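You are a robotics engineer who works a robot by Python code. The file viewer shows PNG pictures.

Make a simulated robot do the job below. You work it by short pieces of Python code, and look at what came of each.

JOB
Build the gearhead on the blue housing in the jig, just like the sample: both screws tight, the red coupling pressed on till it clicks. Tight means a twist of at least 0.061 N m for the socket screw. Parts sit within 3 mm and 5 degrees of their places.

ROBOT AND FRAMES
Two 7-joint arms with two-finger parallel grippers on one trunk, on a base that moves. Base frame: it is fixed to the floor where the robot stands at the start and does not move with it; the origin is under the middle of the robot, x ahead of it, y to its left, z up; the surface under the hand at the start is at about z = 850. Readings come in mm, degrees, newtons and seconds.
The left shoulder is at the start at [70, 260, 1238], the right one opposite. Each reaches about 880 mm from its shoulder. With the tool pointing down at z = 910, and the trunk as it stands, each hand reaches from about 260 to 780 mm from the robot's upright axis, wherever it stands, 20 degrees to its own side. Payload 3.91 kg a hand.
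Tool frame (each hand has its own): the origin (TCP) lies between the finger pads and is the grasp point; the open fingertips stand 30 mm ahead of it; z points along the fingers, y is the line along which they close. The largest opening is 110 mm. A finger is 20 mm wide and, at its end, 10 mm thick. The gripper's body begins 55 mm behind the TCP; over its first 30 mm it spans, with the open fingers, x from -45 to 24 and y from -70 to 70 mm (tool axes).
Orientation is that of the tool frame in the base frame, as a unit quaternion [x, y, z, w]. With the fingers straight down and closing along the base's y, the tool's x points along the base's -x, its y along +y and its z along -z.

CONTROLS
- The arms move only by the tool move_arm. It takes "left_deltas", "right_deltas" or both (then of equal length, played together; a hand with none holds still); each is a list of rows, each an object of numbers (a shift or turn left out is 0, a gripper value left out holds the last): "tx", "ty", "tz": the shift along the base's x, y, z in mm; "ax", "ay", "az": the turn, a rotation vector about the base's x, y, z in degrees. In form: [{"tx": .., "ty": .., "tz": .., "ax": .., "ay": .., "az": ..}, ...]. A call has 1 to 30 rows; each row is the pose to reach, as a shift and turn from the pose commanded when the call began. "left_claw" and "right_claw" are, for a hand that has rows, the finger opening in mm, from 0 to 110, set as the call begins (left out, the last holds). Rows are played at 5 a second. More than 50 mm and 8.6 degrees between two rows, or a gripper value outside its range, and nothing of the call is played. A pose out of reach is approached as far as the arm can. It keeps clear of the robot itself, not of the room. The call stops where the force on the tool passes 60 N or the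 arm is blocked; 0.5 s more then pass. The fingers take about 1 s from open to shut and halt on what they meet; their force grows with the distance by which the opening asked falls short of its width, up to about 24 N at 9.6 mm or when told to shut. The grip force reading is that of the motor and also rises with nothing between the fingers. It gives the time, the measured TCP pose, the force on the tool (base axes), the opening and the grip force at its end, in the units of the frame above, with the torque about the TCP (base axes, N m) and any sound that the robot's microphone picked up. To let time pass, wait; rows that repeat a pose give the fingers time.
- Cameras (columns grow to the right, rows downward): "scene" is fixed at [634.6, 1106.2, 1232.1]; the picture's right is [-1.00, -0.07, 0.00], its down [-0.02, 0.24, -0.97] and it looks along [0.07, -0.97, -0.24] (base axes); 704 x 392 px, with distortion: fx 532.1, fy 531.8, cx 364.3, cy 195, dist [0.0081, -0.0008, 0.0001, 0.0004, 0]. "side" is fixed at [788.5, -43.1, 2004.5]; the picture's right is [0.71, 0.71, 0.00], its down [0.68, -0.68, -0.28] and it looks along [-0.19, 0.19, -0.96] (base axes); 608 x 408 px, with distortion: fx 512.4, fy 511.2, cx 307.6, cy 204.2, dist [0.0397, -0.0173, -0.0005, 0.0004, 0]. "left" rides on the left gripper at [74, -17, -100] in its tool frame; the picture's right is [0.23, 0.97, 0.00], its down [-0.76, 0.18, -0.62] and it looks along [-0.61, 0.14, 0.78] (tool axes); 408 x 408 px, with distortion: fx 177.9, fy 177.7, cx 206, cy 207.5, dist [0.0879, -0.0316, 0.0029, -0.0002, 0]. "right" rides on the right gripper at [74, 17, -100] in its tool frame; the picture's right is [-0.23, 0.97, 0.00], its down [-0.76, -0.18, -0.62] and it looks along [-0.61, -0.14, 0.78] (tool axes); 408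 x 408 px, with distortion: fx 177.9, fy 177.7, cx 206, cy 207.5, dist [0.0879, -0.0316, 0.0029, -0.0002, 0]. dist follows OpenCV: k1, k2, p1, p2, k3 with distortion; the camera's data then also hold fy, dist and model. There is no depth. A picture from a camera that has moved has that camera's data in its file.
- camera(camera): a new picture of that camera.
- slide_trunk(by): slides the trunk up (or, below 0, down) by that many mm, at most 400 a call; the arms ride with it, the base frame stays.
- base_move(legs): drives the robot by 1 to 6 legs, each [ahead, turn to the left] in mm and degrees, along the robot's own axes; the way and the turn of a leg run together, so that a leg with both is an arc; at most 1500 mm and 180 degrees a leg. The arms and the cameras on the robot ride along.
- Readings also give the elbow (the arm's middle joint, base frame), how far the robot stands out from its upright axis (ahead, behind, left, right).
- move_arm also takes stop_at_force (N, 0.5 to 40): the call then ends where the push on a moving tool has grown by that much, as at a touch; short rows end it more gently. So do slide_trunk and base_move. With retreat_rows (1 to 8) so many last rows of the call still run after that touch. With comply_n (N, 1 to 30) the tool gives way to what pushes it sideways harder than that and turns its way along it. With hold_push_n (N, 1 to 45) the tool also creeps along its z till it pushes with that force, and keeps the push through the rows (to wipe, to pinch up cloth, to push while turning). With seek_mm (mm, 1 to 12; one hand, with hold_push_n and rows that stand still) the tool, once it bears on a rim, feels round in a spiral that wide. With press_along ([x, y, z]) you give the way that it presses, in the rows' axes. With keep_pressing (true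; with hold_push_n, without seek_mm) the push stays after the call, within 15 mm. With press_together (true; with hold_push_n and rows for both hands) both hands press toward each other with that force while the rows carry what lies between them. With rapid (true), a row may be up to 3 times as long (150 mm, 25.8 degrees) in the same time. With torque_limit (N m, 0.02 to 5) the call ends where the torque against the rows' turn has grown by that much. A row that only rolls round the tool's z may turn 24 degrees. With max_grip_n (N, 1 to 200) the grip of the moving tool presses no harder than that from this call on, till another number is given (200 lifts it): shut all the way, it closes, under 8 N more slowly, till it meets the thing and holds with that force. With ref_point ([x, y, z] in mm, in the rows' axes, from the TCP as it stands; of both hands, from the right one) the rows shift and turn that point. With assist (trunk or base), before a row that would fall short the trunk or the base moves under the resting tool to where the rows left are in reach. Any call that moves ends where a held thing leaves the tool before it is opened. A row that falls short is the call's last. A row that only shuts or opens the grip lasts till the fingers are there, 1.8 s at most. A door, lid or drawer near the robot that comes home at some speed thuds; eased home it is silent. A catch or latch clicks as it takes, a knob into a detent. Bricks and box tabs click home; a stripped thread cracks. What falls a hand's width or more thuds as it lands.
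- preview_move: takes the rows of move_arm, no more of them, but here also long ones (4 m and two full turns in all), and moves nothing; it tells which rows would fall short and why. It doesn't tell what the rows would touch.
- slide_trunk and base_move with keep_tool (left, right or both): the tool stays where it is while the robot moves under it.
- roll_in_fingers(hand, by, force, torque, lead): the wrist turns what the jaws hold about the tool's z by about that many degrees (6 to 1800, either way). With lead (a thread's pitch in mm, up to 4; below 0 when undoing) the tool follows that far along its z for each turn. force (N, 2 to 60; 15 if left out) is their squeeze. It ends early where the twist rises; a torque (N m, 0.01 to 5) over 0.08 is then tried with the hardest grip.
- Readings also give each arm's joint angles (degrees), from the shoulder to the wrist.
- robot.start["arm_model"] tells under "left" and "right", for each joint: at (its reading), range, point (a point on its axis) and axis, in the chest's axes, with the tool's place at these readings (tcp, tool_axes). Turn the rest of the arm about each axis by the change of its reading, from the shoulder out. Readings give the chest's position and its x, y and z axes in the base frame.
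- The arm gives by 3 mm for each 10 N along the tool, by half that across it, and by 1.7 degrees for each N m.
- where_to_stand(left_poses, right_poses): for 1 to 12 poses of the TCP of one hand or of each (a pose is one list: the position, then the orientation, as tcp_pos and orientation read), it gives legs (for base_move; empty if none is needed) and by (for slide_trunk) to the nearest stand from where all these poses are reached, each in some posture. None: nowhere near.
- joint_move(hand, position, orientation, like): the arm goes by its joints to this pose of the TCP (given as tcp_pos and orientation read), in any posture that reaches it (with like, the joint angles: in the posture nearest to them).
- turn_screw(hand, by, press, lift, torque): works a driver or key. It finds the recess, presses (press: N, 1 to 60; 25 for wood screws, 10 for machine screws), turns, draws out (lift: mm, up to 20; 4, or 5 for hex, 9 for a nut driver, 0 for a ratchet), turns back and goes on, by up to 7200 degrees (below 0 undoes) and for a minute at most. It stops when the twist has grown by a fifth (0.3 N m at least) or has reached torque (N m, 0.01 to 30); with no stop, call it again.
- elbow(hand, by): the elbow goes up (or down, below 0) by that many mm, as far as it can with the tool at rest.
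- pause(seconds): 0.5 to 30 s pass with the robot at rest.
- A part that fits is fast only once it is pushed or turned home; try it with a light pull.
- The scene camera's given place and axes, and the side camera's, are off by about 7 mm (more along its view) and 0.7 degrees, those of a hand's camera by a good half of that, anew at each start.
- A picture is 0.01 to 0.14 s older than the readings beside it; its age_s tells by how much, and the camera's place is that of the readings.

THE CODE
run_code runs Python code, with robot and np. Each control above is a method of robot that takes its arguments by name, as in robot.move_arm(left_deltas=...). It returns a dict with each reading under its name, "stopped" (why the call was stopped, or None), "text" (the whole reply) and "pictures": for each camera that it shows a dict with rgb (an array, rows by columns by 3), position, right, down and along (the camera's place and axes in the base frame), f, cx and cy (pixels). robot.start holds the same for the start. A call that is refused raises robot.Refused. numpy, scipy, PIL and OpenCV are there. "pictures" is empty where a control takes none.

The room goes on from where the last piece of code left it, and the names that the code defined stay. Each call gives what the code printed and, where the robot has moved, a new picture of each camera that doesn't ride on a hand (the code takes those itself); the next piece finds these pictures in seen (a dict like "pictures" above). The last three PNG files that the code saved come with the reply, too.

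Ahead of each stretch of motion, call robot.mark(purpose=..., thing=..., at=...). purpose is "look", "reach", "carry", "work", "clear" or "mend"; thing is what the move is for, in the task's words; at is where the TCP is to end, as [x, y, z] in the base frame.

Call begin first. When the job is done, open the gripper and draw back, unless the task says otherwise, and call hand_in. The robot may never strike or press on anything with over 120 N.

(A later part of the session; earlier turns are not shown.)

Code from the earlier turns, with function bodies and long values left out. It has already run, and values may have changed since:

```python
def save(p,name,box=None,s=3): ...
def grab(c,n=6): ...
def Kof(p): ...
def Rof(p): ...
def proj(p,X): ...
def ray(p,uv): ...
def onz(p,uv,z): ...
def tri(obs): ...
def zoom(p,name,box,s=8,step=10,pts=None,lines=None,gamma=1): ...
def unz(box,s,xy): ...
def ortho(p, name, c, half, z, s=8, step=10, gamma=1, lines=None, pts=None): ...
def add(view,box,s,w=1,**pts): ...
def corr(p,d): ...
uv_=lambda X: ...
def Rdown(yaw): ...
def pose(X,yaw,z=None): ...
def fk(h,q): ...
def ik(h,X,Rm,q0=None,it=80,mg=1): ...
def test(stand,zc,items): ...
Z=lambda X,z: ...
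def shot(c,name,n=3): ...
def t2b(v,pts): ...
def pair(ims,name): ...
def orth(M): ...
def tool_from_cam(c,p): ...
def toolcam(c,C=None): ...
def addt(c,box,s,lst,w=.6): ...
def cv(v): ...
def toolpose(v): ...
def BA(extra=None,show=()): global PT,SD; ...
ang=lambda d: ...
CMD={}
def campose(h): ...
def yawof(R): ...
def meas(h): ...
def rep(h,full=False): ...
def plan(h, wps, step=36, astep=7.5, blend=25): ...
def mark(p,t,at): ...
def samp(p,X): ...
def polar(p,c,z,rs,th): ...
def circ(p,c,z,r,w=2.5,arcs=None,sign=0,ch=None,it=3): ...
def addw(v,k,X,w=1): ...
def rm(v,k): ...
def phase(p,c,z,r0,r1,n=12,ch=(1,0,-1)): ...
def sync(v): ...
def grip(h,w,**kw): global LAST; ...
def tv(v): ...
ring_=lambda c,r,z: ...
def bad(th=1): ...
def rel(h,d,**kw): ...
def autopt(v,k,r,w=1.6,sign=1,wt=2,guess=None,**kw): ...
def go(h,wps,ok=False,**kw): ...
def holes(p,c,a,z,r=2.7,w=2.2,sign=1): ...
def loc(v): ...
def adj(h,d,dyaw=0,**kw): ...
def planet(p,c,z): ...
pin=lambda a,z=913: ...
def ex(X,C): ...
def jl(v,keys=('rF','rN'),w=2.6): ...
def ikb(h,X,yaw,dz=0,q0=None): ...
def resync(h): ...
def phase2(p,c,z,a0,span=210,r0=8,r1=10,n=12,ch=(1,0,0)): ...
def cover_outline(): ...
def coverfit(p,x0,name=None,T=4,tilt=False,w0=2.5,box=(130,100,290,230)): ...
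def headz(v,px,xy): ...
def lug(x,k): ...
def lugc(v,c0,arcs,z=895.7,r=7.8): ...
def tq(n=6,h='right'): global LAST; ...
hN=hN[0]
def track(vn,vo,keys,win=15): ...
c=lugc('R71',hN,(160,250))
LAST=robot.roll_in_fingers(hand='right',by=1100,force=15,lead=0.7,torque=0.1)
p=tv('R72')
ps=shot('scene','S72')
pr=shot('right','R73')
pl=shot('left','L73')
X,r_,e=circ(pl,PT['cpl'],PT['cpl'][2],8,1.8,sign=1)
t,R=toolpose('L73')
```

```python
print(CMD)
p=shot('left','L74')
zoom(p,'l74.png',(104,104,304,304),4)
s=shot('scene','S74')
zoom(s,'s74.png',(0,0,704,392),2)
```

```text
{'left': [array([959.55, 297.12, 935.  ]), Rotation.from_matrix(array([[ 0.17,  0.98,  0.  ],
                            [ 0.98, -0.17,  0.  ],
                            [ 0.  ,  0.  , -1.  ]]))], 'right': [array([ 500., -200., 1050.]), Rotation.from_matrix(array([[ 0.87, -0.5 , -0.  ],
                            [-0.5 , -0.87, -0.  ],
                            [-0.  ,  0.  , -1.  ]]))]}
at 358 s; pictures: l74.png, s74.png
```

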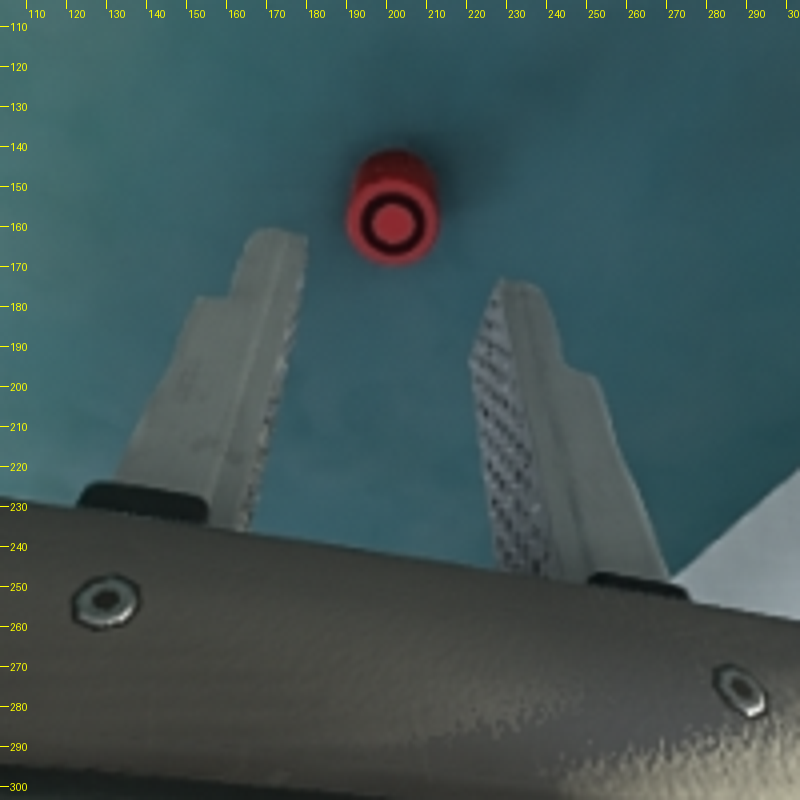

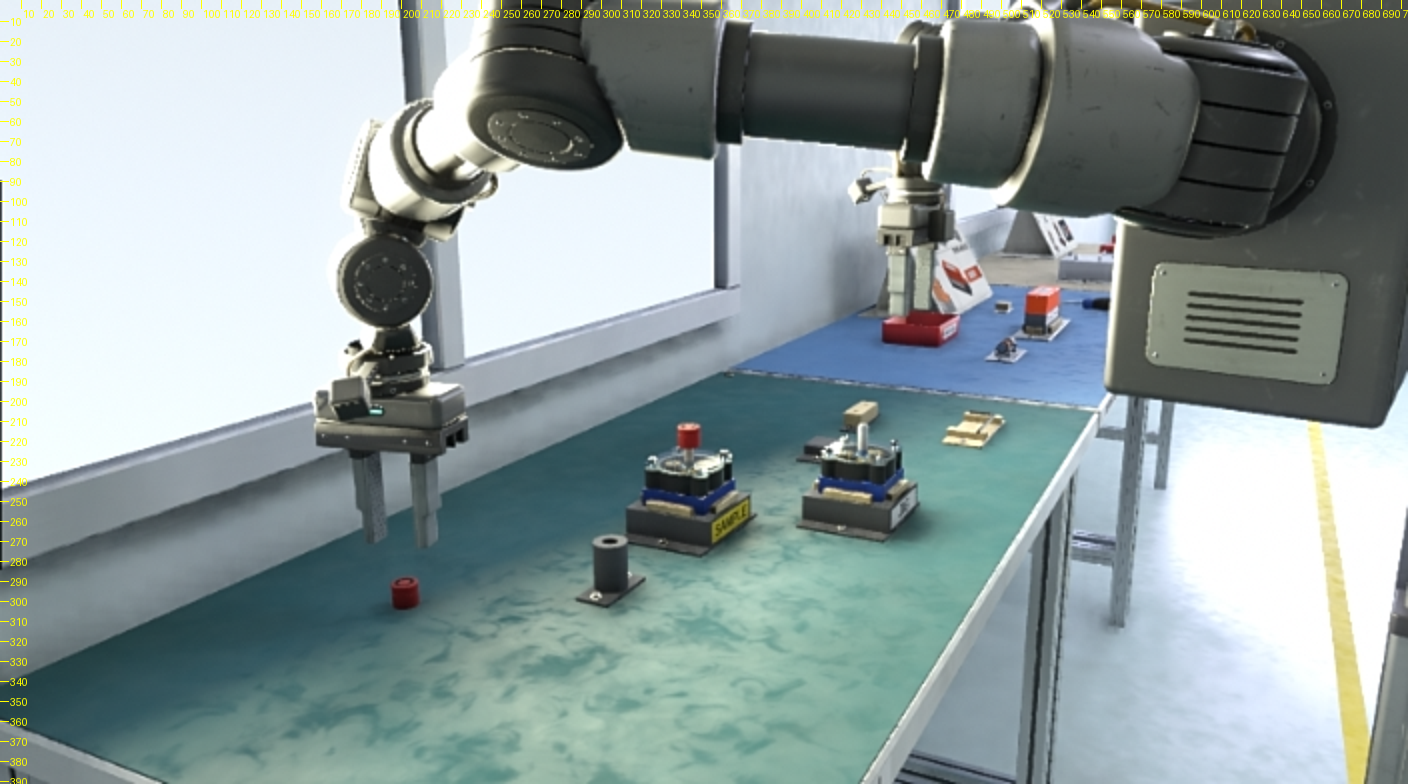

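```python
p=cv('L74'); c,r,e=circ(p,(960.1,298.2),868.1,8,1.8,sign=1); print(c,r,e, toolpose('L74')[0], c-toolpose('L74')[0])
print(robot.preview_move(left_deltas=[dict(tx=-.5,ty=.5,tz=-50),dict(tx=-20,ty=0,tz=30),dict(tx=-280,ty=-82,tz=70,az=-5),dict(tx=-390,ty=-237,tz=70,az=-8)])['text'])
```

```text
[960.13 298.16 868.1 ] 7.782825286861919 0.05470965591199617 [961.28 297.56 933.82] [ -1.15   0.6  -65.72]
every row is in reach
at 358 s; pictures: scene, side
```

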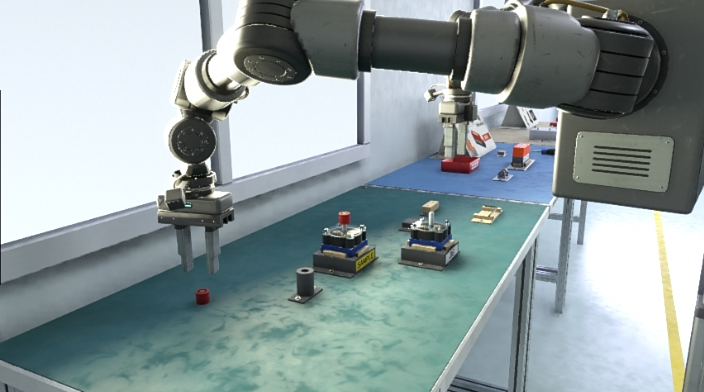

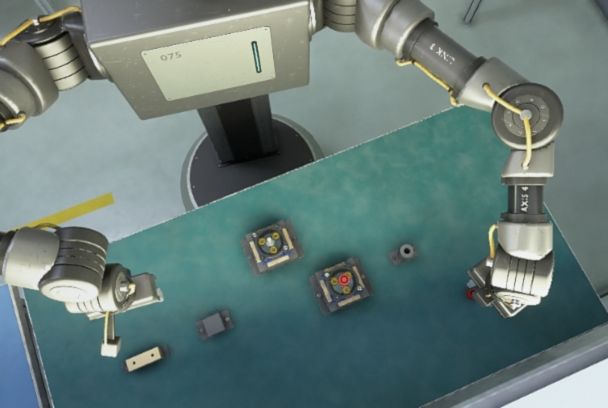

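```python
mark('reach','red coupling',(960,298,884))
rel('left',[-1.0,0.6,-50.5],step=18)
p=shot('left','L75'); c,r,e=circ(p,(960.1,298.2),868.1,8,1.8,sign=1); print(c,r,e, toolpose('L75')[0], c-toolpose('L75')[0])
zoom(p,'l75.png',(104,104,304,304),4,lines=[proj(p,ring_(c,r,868.1))])
s=shot('scene','S75')
zoom(s,'s75.png',(160,250,240,320),10)
```

```text
cmd [958.55 297.72 884.5 ] [-100.    0.    0.] | cam [960.57 297.25 884.55] [-99.96  -0.09  -0.21] | tcp [959.5 296.2 885.1] [-99.98   0.06  -0.25]
  t 359.3 F [0.1, 0.1, 0.4] None T [-0.02, -0.03, 0.02] w 36.3 gf 0.1 q [94.5, 34.9, -124.7, 61.5, -62.8, 18.2, 51.6] stopped: None
  > left joints allow a turn about the tool's z of: [230.0, -130.0]
  > stops so far: 1, the hardest at 82 N
[960.6  298.61 868.1 ] 7.83169641183673 0.048138565618660145 [960.57 297.25 884.55] [  0.03   1.36 -16.45]
at 359 s; pictures: scene, side, l75.png, s75.png
```

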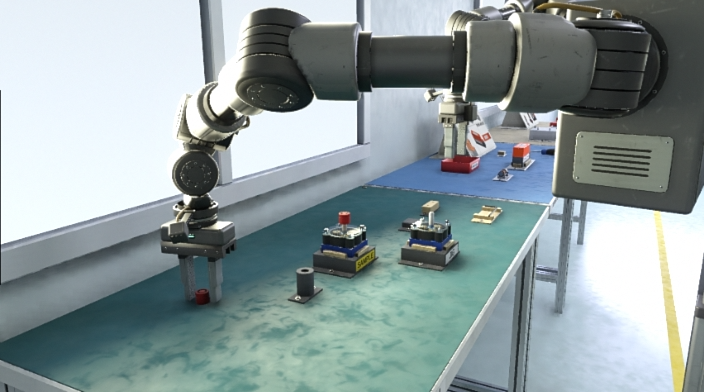

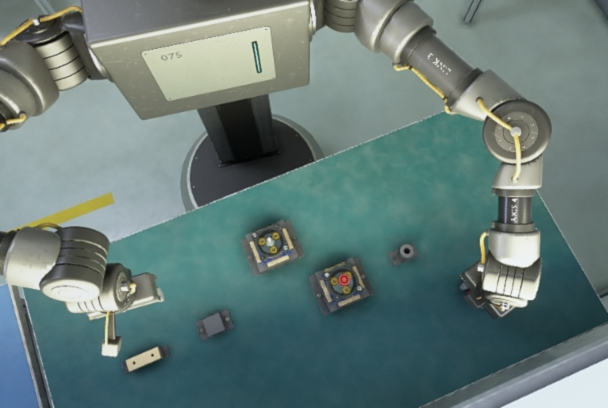

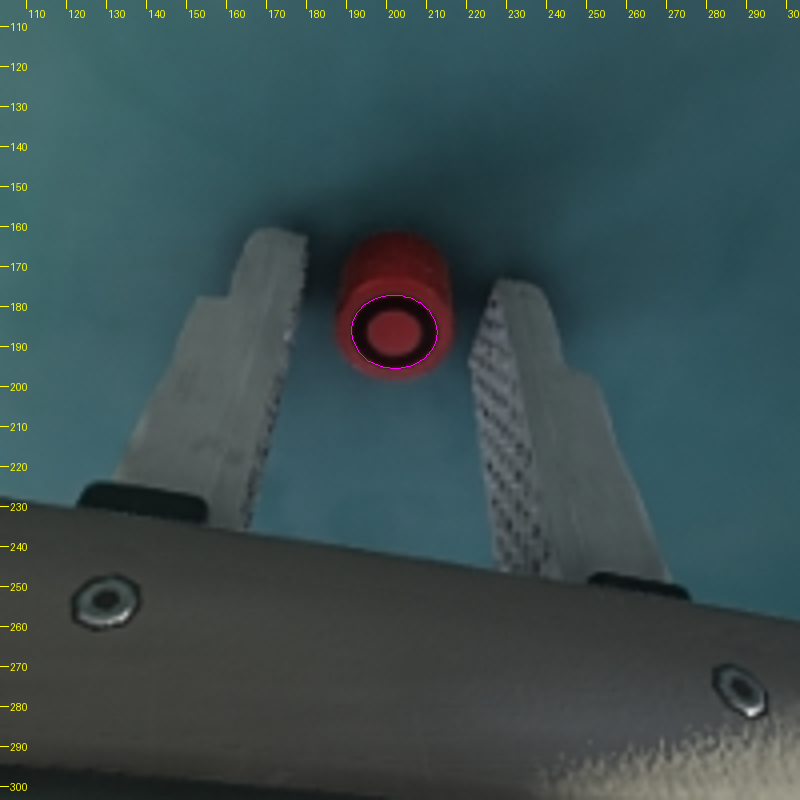

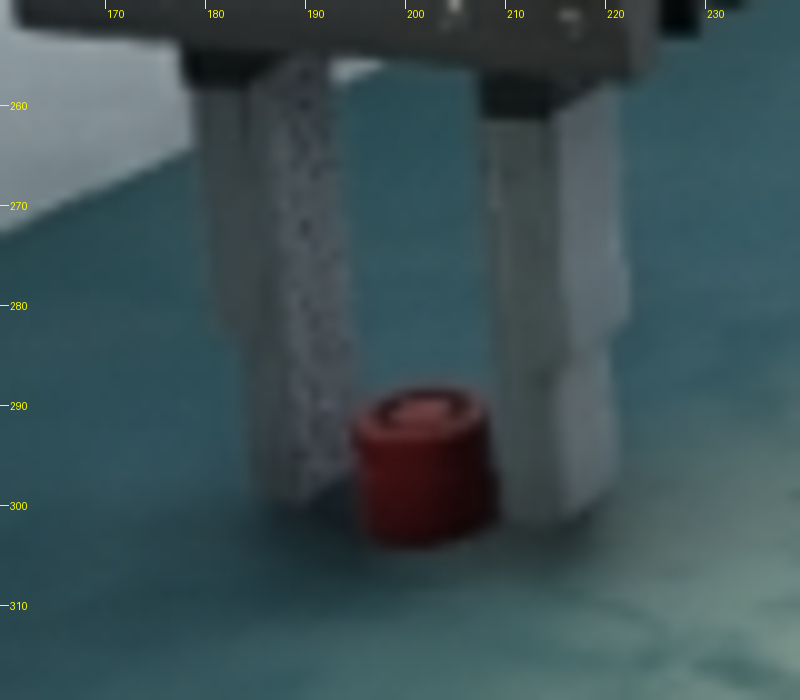

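```python
grip('left',0,max_grip_n=200)
p=shot('left','L76'); c,r,e=circ(p,(960.3,298.4),868.1,8,1.8,sign=1); print(c,r,e, toolpose('L76')[0], c-toolpose('L76')[0])
q=tv('L76'); ct,r2,e2=circ(q,(0,0),-16.4,7.8,2.4,sign=1,it=5); print('tool',ct,r2,e2)
zoom(p,'l76.png',(104,104,304,304),4,lines=[proj(p,ring_(c,r,868.1)),proj(q,ring_(ct,11,-36.4))])
s=shot('scene','S76')
zoom(s,'s76.png',(160,250,240,320),10)
```

```text
cmd [958.55 297.72 884.5 ] [-100.    0.    0.] | cam [960.42 296.56 883.83] [-99.92  -0.13  -0.15] | tcp [960.1 296.9 885.5] [-99.98   0.06  -0.25]
  t 359.9 F [0.5, -0.4, 0.3] [-0.3, 0.25, 0.1] T [0.0, -0.04, -0.03] w 21.0 gf 23.8 q [94.5, 35.0, -124.7, 61.7, -62.8, 18.1, 51.7] stopped: None
  > left joints allow a turn about the tool's z of: [230.0, -130.0]
  > stops so far: 1, the hardest at 82 N
[960.61 298.37 868.1 ] 7.813601414119411 0.04903066560971947 [960.42 296.56 883.83] [  0.19   1.81 -15.73]
tool [ -1.44   0.   -16.4 ] 7.858735715944623 0.049976919587998214
at 360 s; pictures: scene, side, l76.png, s76.png
```

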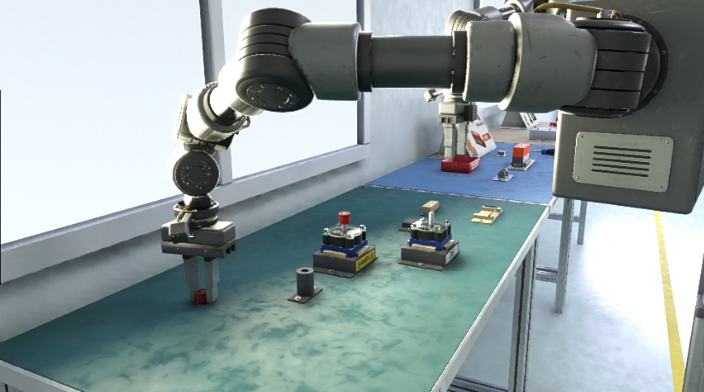

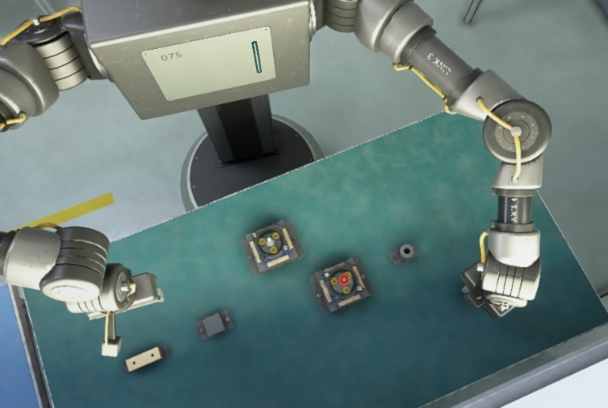

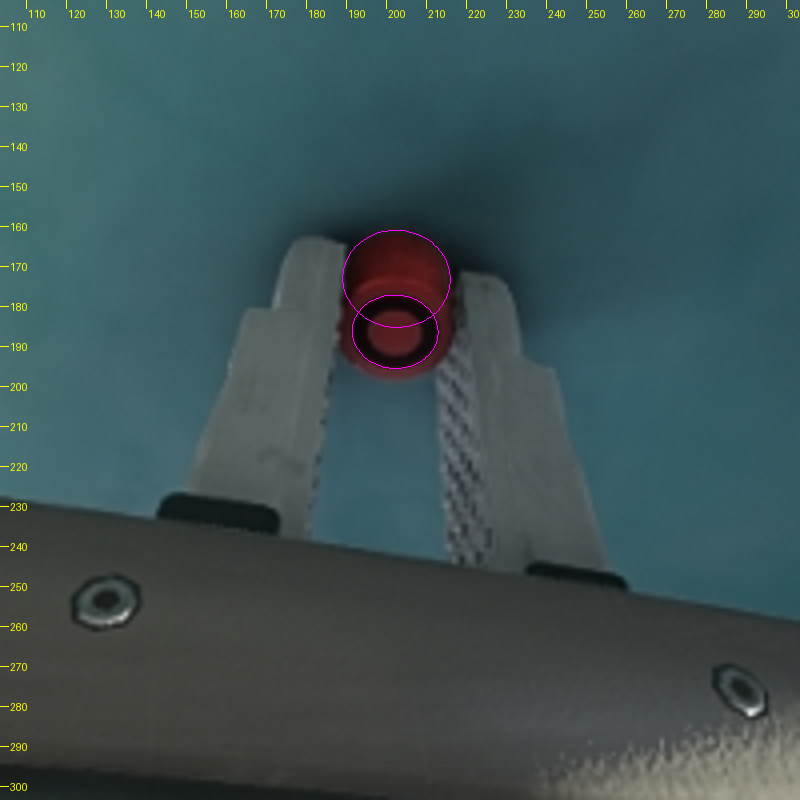

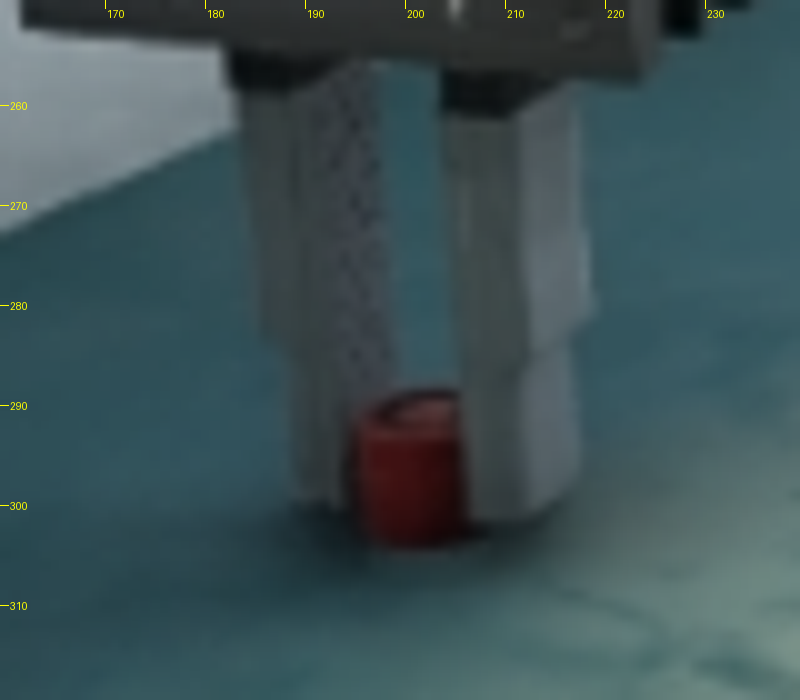

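```python
mark('carry','red coupling',(569,59,982))
go('left',[((955,295.5,950),-100),((860,245,1015),-100),((600,80,1025),-104),((568.9,58.9,1012),-105)],step=40)
p=shot('left','L77'); q=tv('L77'); ct,r2,e2=circ(q,(-1.4,0),-16.4,7.8,1.8,sign=1,it=4); print('tool',ct,r2,e2)
zoom(p,'l77.png',(144,94,264,214),8,lines=[proj(p,ring_((569.3,60.3),5,945.5)),proj(q,ring_(ct,11,-36.4))])
s=shot('scene','S77')
zoom(s,'s77.png',(397,175,467,255),11)
```

```text
cmd [ 568.9   58.9 1012. ] [-105.    0.    0.] | cam [ 570.82   58.07 1012.72] [-105.01   -0.31   -0.27] | tcp [ 571.7   58.  1012.6] [-104.95   -0.27   -0.21]
  t 363.4 F [0.2, 0.5, -1.0] None T [-0.04, 0.0, -0.01] w 20.5 gf 23.9 q [110.5, 2.2, -106.5, 114.0, -67.2, 12.6, 128.2] stopped: None
  > left joints allow a turn about the tool's z of: [310.0, -40.0]
  > stops so far: 1, the hardest at 82 N
tool [ -1.4    0.01 -16.4 ] 7.8568713534591925 0.05305217228013337
at 363 s; pictures: scene, side, l77.png, s77.png
```

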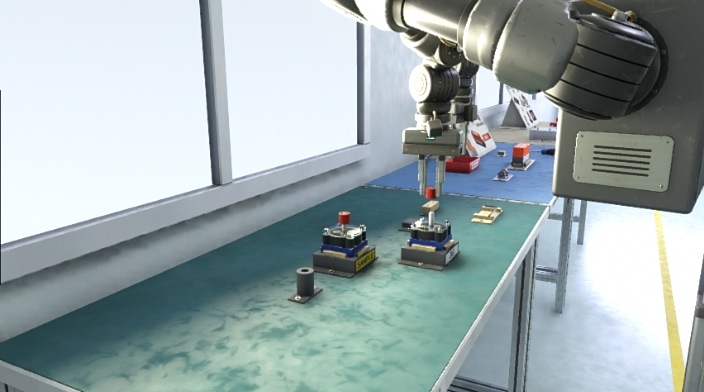

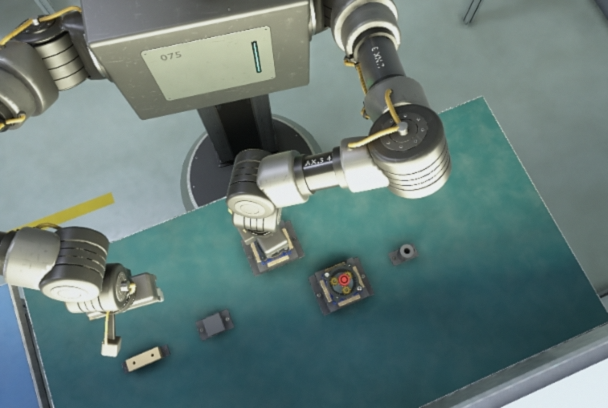

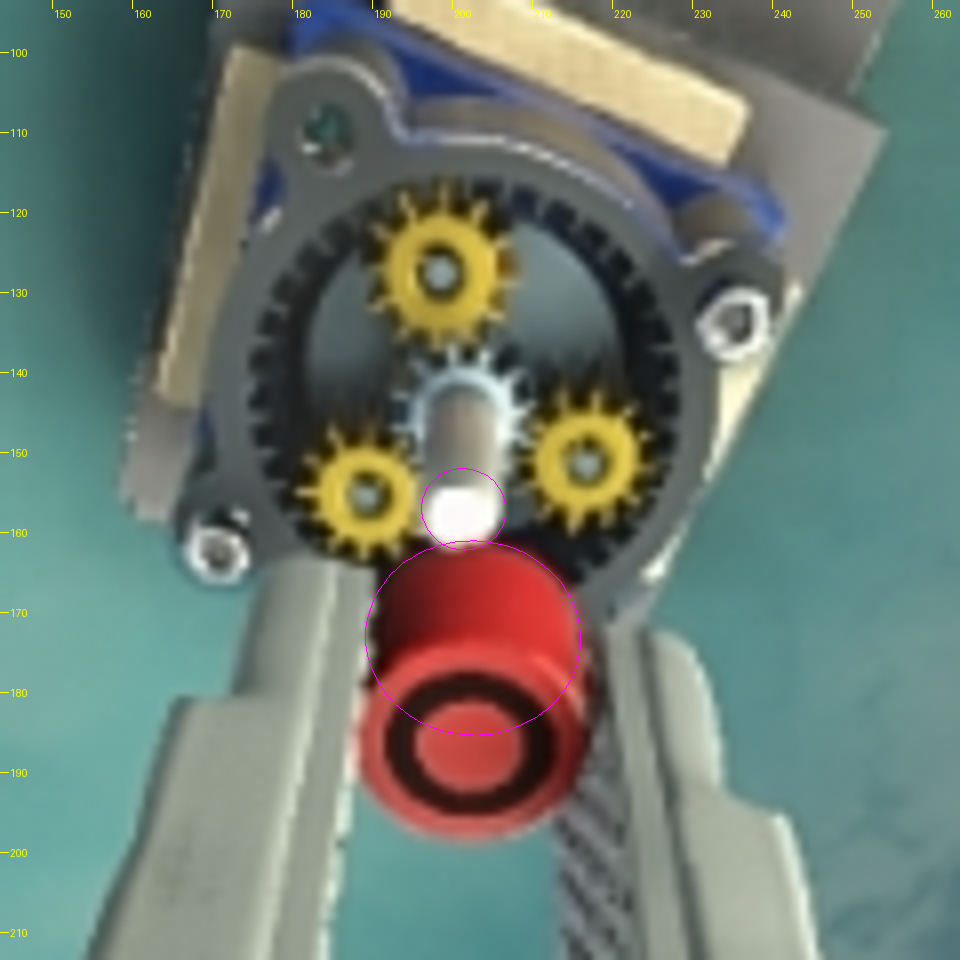

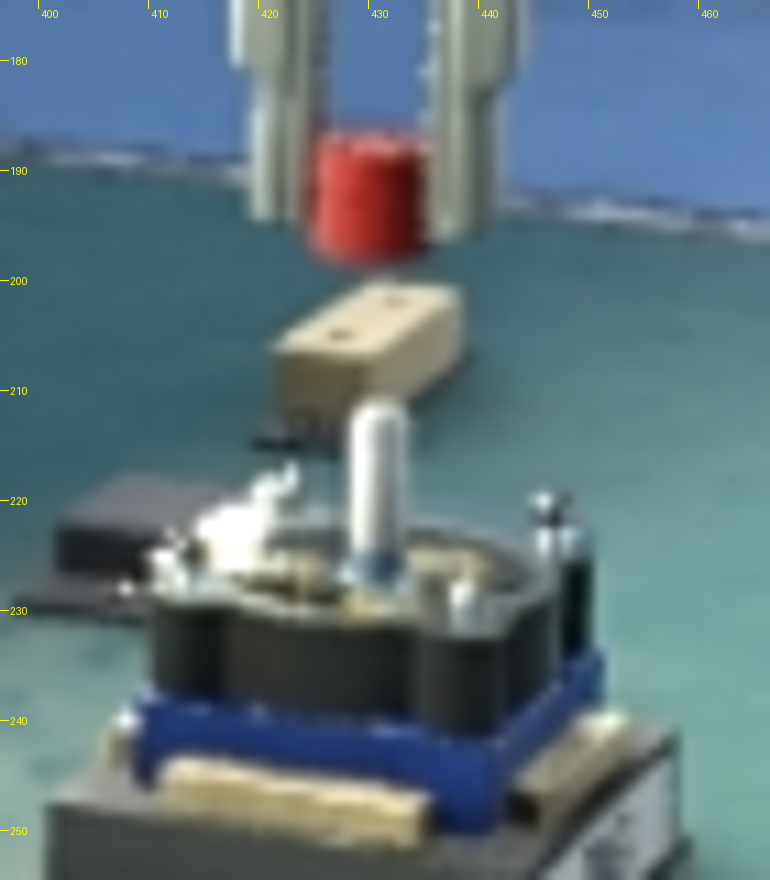

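```python
p=cv('L77'); q=tv('L77'); s=cv('S77'); t,R=toolpose('L77')[:2]
box=(144,94,264,214)
for nm,xy,z in [('shaft',(463,517),945.5),('pin1',(440,273),915),('pin2',(367,495),915),('pin3',(587,462),915),('scrF',(737,323),924.2),('scrN',(218,550),924.2),('sun',(466,410),915)]:
    uv=unz(box,8,xy); print(nm,uv,onz(p,uv,z))
F=np.diag([-1,1,-1.])
Rm=R.as_matrix() if hasattr(R,'as_matrix') else R
ctop=t+Rm@F@np.array([-1.4,0,-16.4]); cbot=t+Rm@F@np.array([-1.4,0,-36.4]); print(ctop,cbot)
c,r,e=circ(p,(569.5,59.5),945.5,4.2,1.5,sign=-1); print(c,r,e)
zoom(p,'l77.png',(181,135,221,175),22,step=5,gamma=2.2,lines=[proj(p,ring_(c,r,945.5))])
zoom(s,'s77.png',(410,180,452,232),18,step=5,lines=[proj(s,ring_(c,5,945.5)),proj(s,ring_(c,5,925)),proj(s,ring_(cbot,11,cbot[2])),proj(s,ring_(ctop,11,ctop[2]))])
```

```text
shaft [201.38 158.12] [569.17  59.46 945.5 ]
pin1 [198.5  127.62] [566.41  78.36 915.  ]
pin2 [189.38 155.38] [554.54  49.86 915.  ]
pin3 [216.88 151.25] [585.23  53.71 915.  ]
scrF [235.62 133.88] [602.98  73.97 924.2 ]
scrN [170.75 162.25] [534.57  46.37 924.2 ]
sun [201.75 144.75] [568.91  61.24 915.  ]
[571.08  59.35 996.31] [570.96  59.27 976.31]
[568.83  59.27 945.5 ] 4.027612094871682 0.19937293665096356
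at 363 s; pictures: l77.png, s77.png
```

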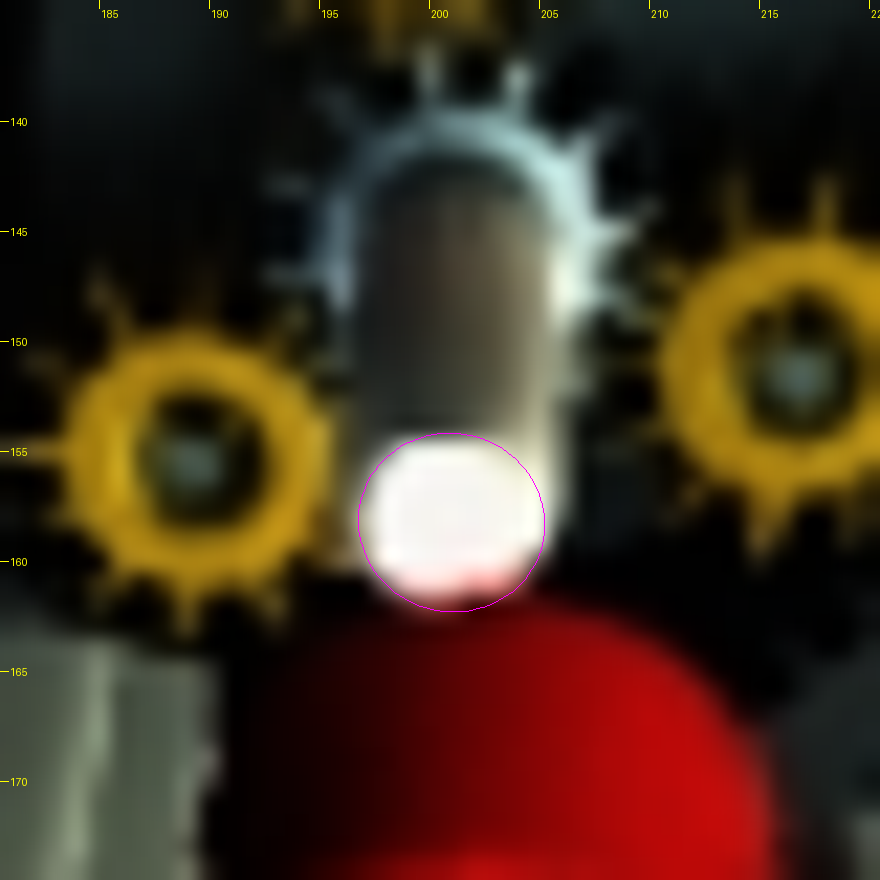

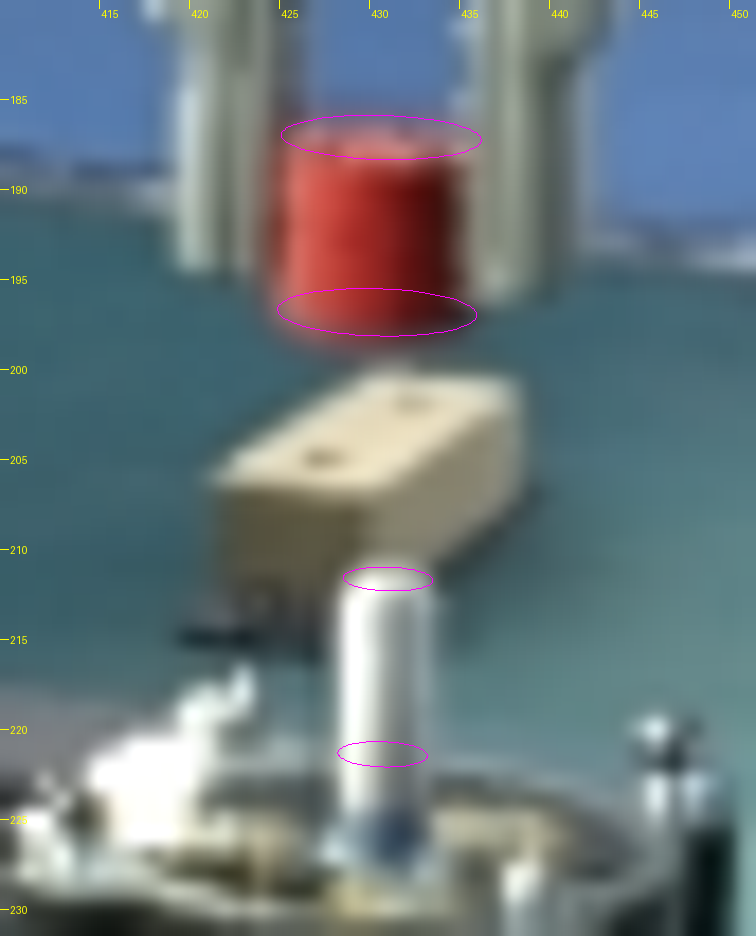

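```python
adj('left',[-2.2,0.7,-25],step=10)
p=shot('left','L78'); q=tv('L78'); s=shot('scene','S78'); t,R=toolpose('L78')[:2]
Rm=R.as_matrix() if hasattr(R,'as_matrix') else R
ctop=t+Rm@F@np.array([-1.4,0,-16.4]); cbot=t+Rm@F@np.array([-1.4,0,-36.4]); print(ctop,cbot)
zoom(p,'l78.png',(144,94,264,214),8,lines=[proj(p,ring_(cbot,5,915)),proj(q,ring_(ct,11,-36.4))])
zoom(s,'s78.png',(410,190,452,232),20,step=5,lines=[proj(s,ring_(c,5,925)),proj(s,ring_(ctop,11,ctop[2]))])
```

```text
cmd [566.7  59.6 987. ] [-105.    0.    0.] | cam [568.8   59.   986.34] [-104.94   -0.16   -0.25] | tcp [568.7  59.8 988.3] [-105.11   -0.2    -0.3 ]
  t 364.6 F [0.3, -0.7, -0.6] None T [0.01, 0.01, -0.03] w 20.5 gf 23.7 q [107.6, 1.5, -108.1, 113.8, -66.8, 9.3, 128.2] stopped: None
  > left joints allow a turn about the tool's z of: [310.0, -40.0]
  > stops so far: 1, the hardest at 82 N
[569.08  60.33 969.93] [568.98  60.29 949.93]
at 365 s; pictures: scene, side, l78.png, s78.png
```

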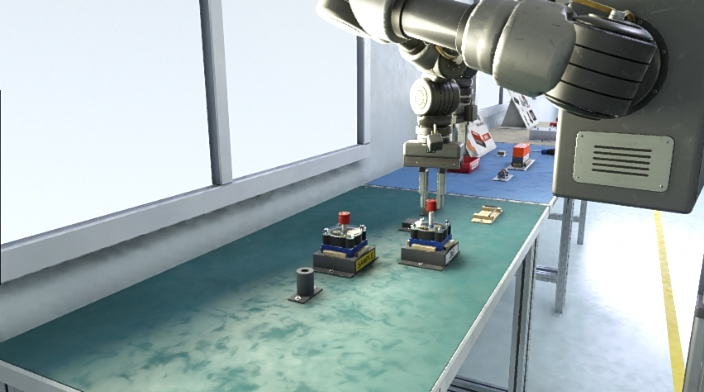

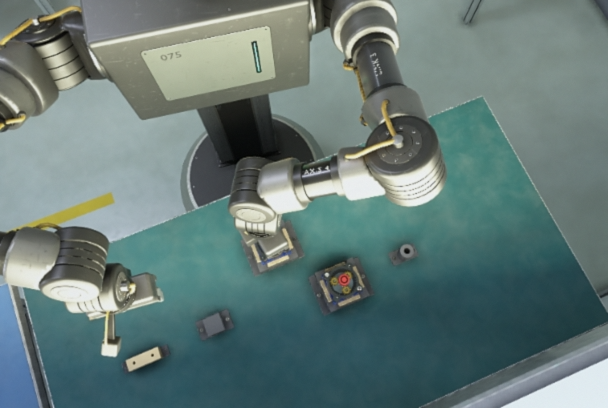

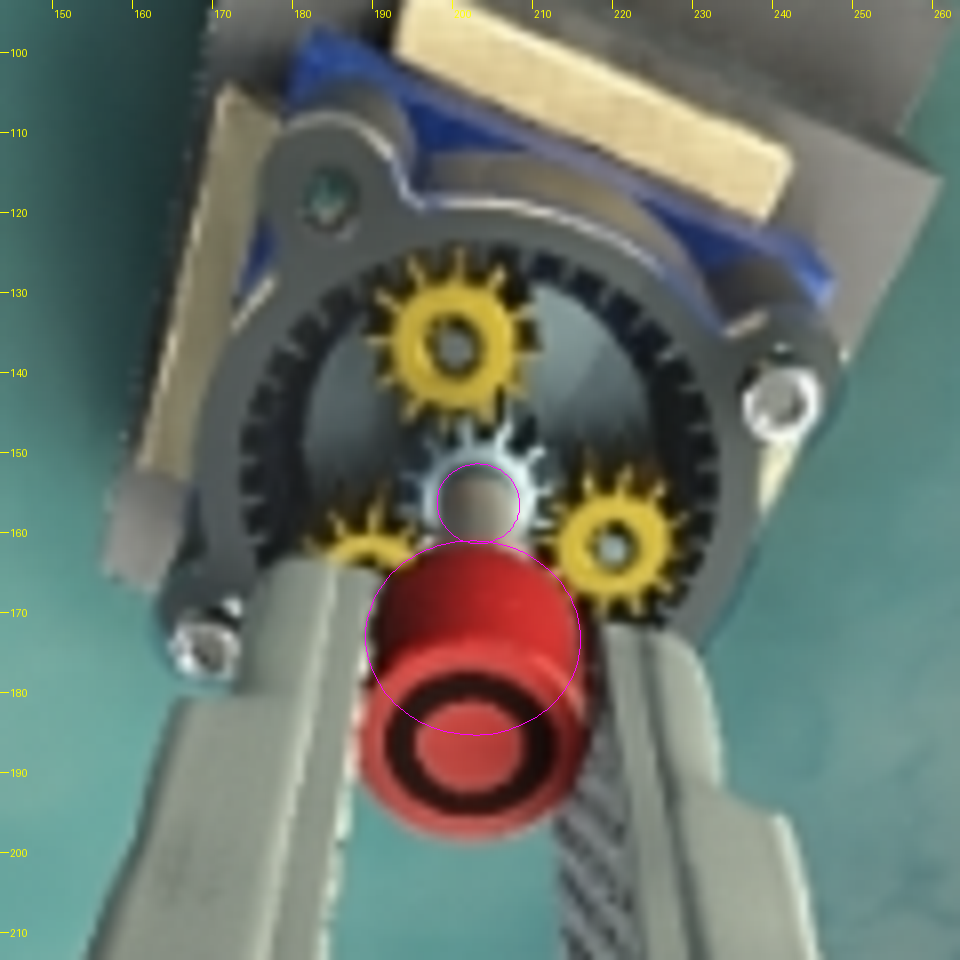

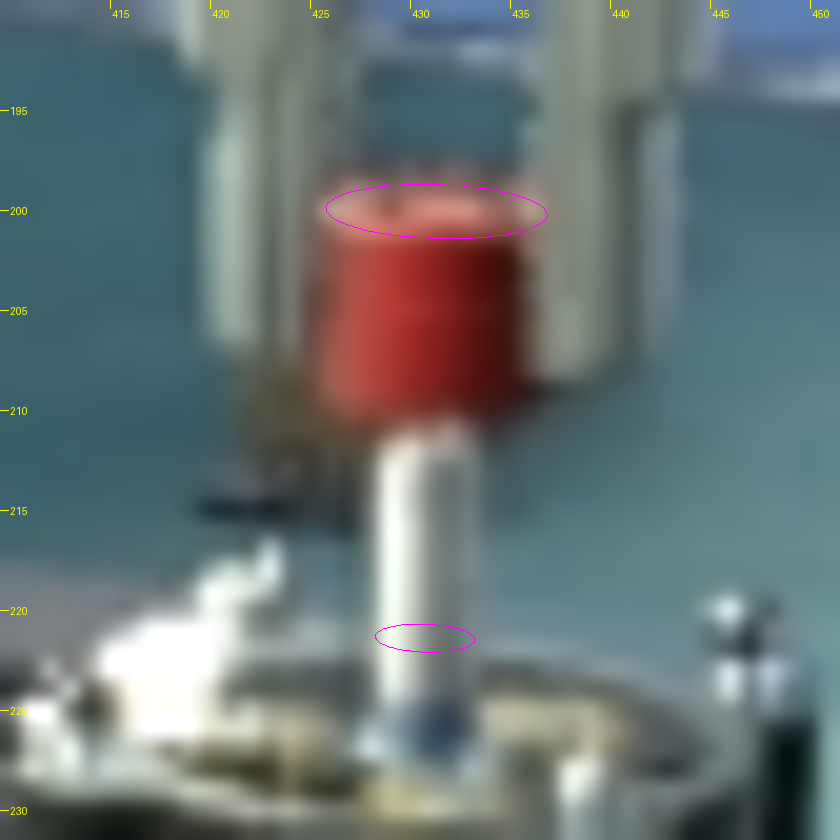

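```python
mark('work','red coupling',(569,59,970))
rel('left',[0,0,-18],step=2,blend=0,stop_at_force=6,ok=True)
def look(n):
    p=shot('left','L'+n); q=tv('L'+n); s=shot('scene','S'+n); t,R=toolpose('L'+n)[:2]
    Rm=R.as_matrix() if hasattr(R,'as_matrix') else R
    ctop=t+Rm@F@np.array([-1.4,0,-16.4]); cbot=t+Rm@F@np.array([-1.4,0,-36.4]); print(ctop,cbot)
    print('in tool',circ(q,(-1.4,0),-16.4,7.8,1.8,sign=1,it=4))
    zoom(p,'l.png',(144,104,264,224),8,lines=[proj(p,ring_(cbot,5,915)),proj(q,ring_(ct,7.85,-16.4))])
    zoom(s,'s.png',(410,190,452,232),20,step=5,lines=[proj(s,ring_((568.9,60.2),11,954)),proj(s,ring_((568.9,60.2),11,934))])
look('79')
```

```text
cmd [568.52  59.4  975.28] [-104.92   -0.17   -0.23] | cam [568.76  59.99 975.65] [-104.92   -0.17   -0.23] | tcp [568.4  59.1 975.1] [-104.95   -0.2    -0.3 ]
  t 367.0 F [1.7, -0.7, -1.6] None T [-0.04, -0.07, 0.01] w 20.5 gf 24.3 q [106.1, 1.3, -108.8, 113.6, -66.6, 7.7, 128.0] stopped: stopped in row 9 (left hand): the force on the tool changed by as much as was asked; the commanded pose now lies on the row's line, as far along as the tool got
  > left joints allow a turn about the tool's z of: [310.0, -40.0]
  > stops so far: 1, the hardest at 82 N
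  > stopped in row 9 (left hand): the force on the tool changed by as much as was asked; the commanded pose now lies on the row's line, as far along as the tool got
[569.05  61.31 959.24] [568.96  61.27 939.24]
in tool (array([ -1.39,   0.01, -16.4 ]), np.float64(7.860943197037494), np.float64(0.05181514911972229))
at 367 s; pictures: scene, side, l.png, s.png
```

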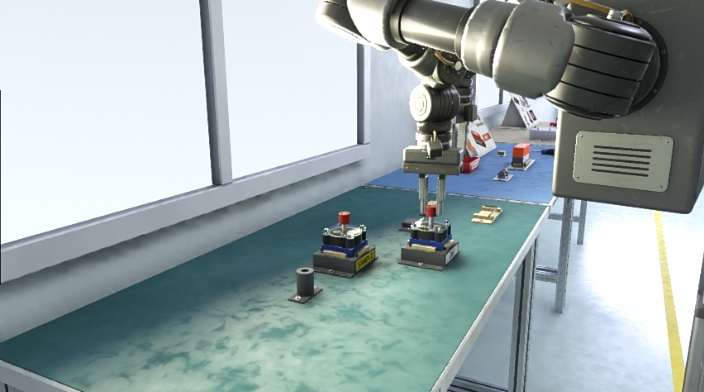

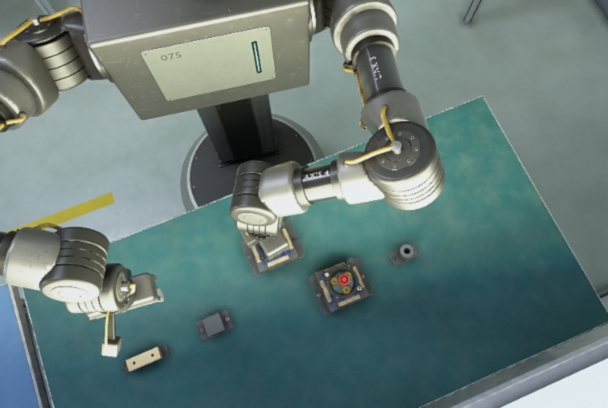

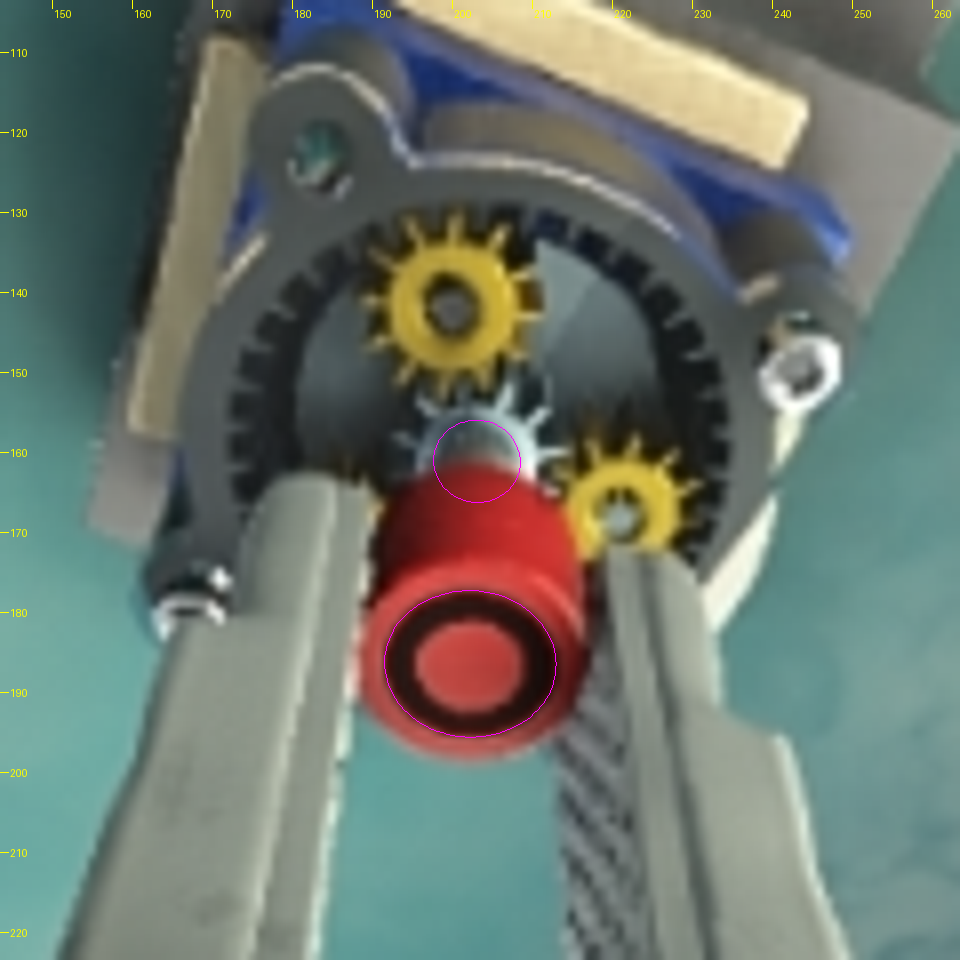

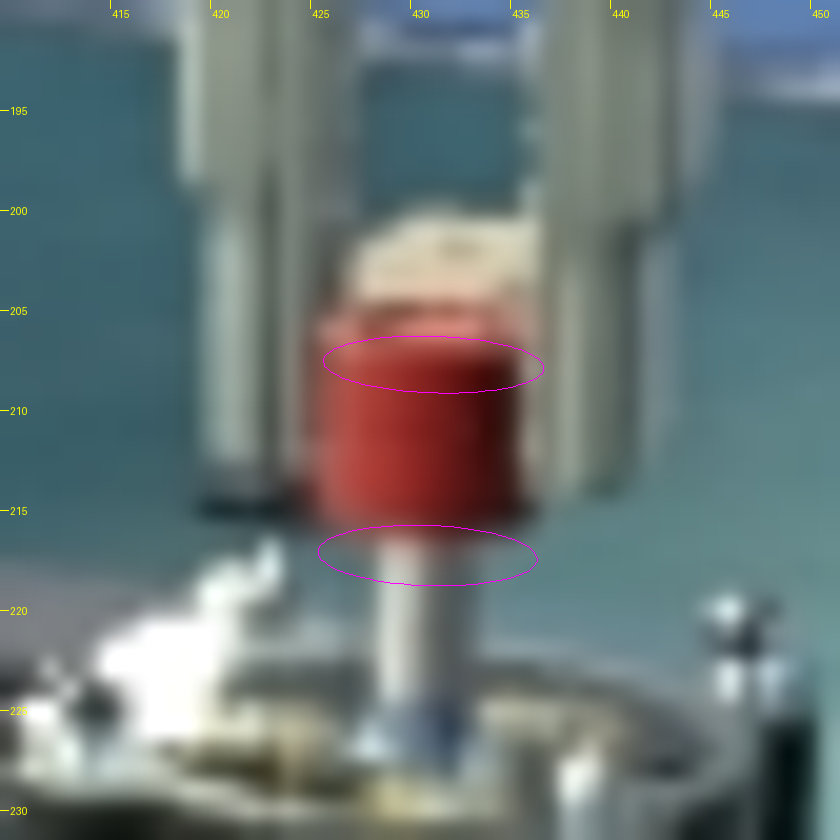

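```python
rel('left',[0,0,-15],step=1.5,blend=0,stop_at_force=36,ok=True)
print(LAST['text'])
look('80')
```

```text
cmd [568.52  59.4  960.28] [-104.92   -0.17   -0.23] | cam [569.03  58.07 968.42] [-104.88   -0.36    0.19] | tcp [567.7  58.9 968.3] [-104.95   -0.23    0.11]
  t 369.4 F [3.2, -0.2, 18.2] None T [0.02, -0.06, -0.02] w 21.0 gf 23.8 q [105.1, 1.0, -109.3, 113.2, -66.6, 6.4, 127.9] stopped: None
  > left joints allow a turn about the tool's z of: [310.0, -40.0]
  > heard: snap
  > stops so far: 1, the hardest at 82 N
time: 369.4
left_tcp_pos: [567.7, 58.9, 968.3]
left_orientation: [0.793, 0.609, -0.001, 0.002]
left_ft_force: [3.2, -0.2, 18.2]
left_wrist_torque: [0.02, -0.06, -0.02]
left_grip_width: 21.0
left_gripper_force: 23.8
left_joint angles: [105.1, 1.0, -109.3, 113.2, -66.6, 6.4, 127.9]
left_elbow: [710.8, 226.8, 1319.9]
right_tcp_pos: [498.6, -198.6, 1050.1]
right_orientation: [0.966, -0.257, 0.0, 0.001]
right_ft_force: [-0.3, 0.3, -0.5]
right_wrist_torque: [-0.01, 0.01, 0.01]
right_grip_width: 59.6
right_gripper_force: 0.0
right_joint angles: [117.0, 32.6, -114.8, 114.2, -72.2, 16.6, -12.7]
right_elbow: [295.6, -312.9, 1372.5]
left joints allow a turn about the tool's z of: [310.0, -40.0]
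trunk travel left (down, up): [-743.0, 197.0]
robot x, y, heading: [207.5, 258.9, -31.8]
stands out: [586.0, 284.0, 325.0, 516.0]
chest position: [209.0, 257.8, 1233.7]
chest axes: [[0.8504, -0.5261, 0.0006], [0.5261, 0.8504, 0.0], [-0.0005, 0.0003, 1.0]]
heard: snap
stops so far: 1, the hardest at 82 N
[569.41  59.31 952.02] [569.44  59.17 932.02]
in tool (array([  0.3 ,   0.37, -16.4 ]), np.float64(8.042683871147839), np.float64(0.051211408459863605))
at 369 s; pictures: scene, side, l.png, s.png
```

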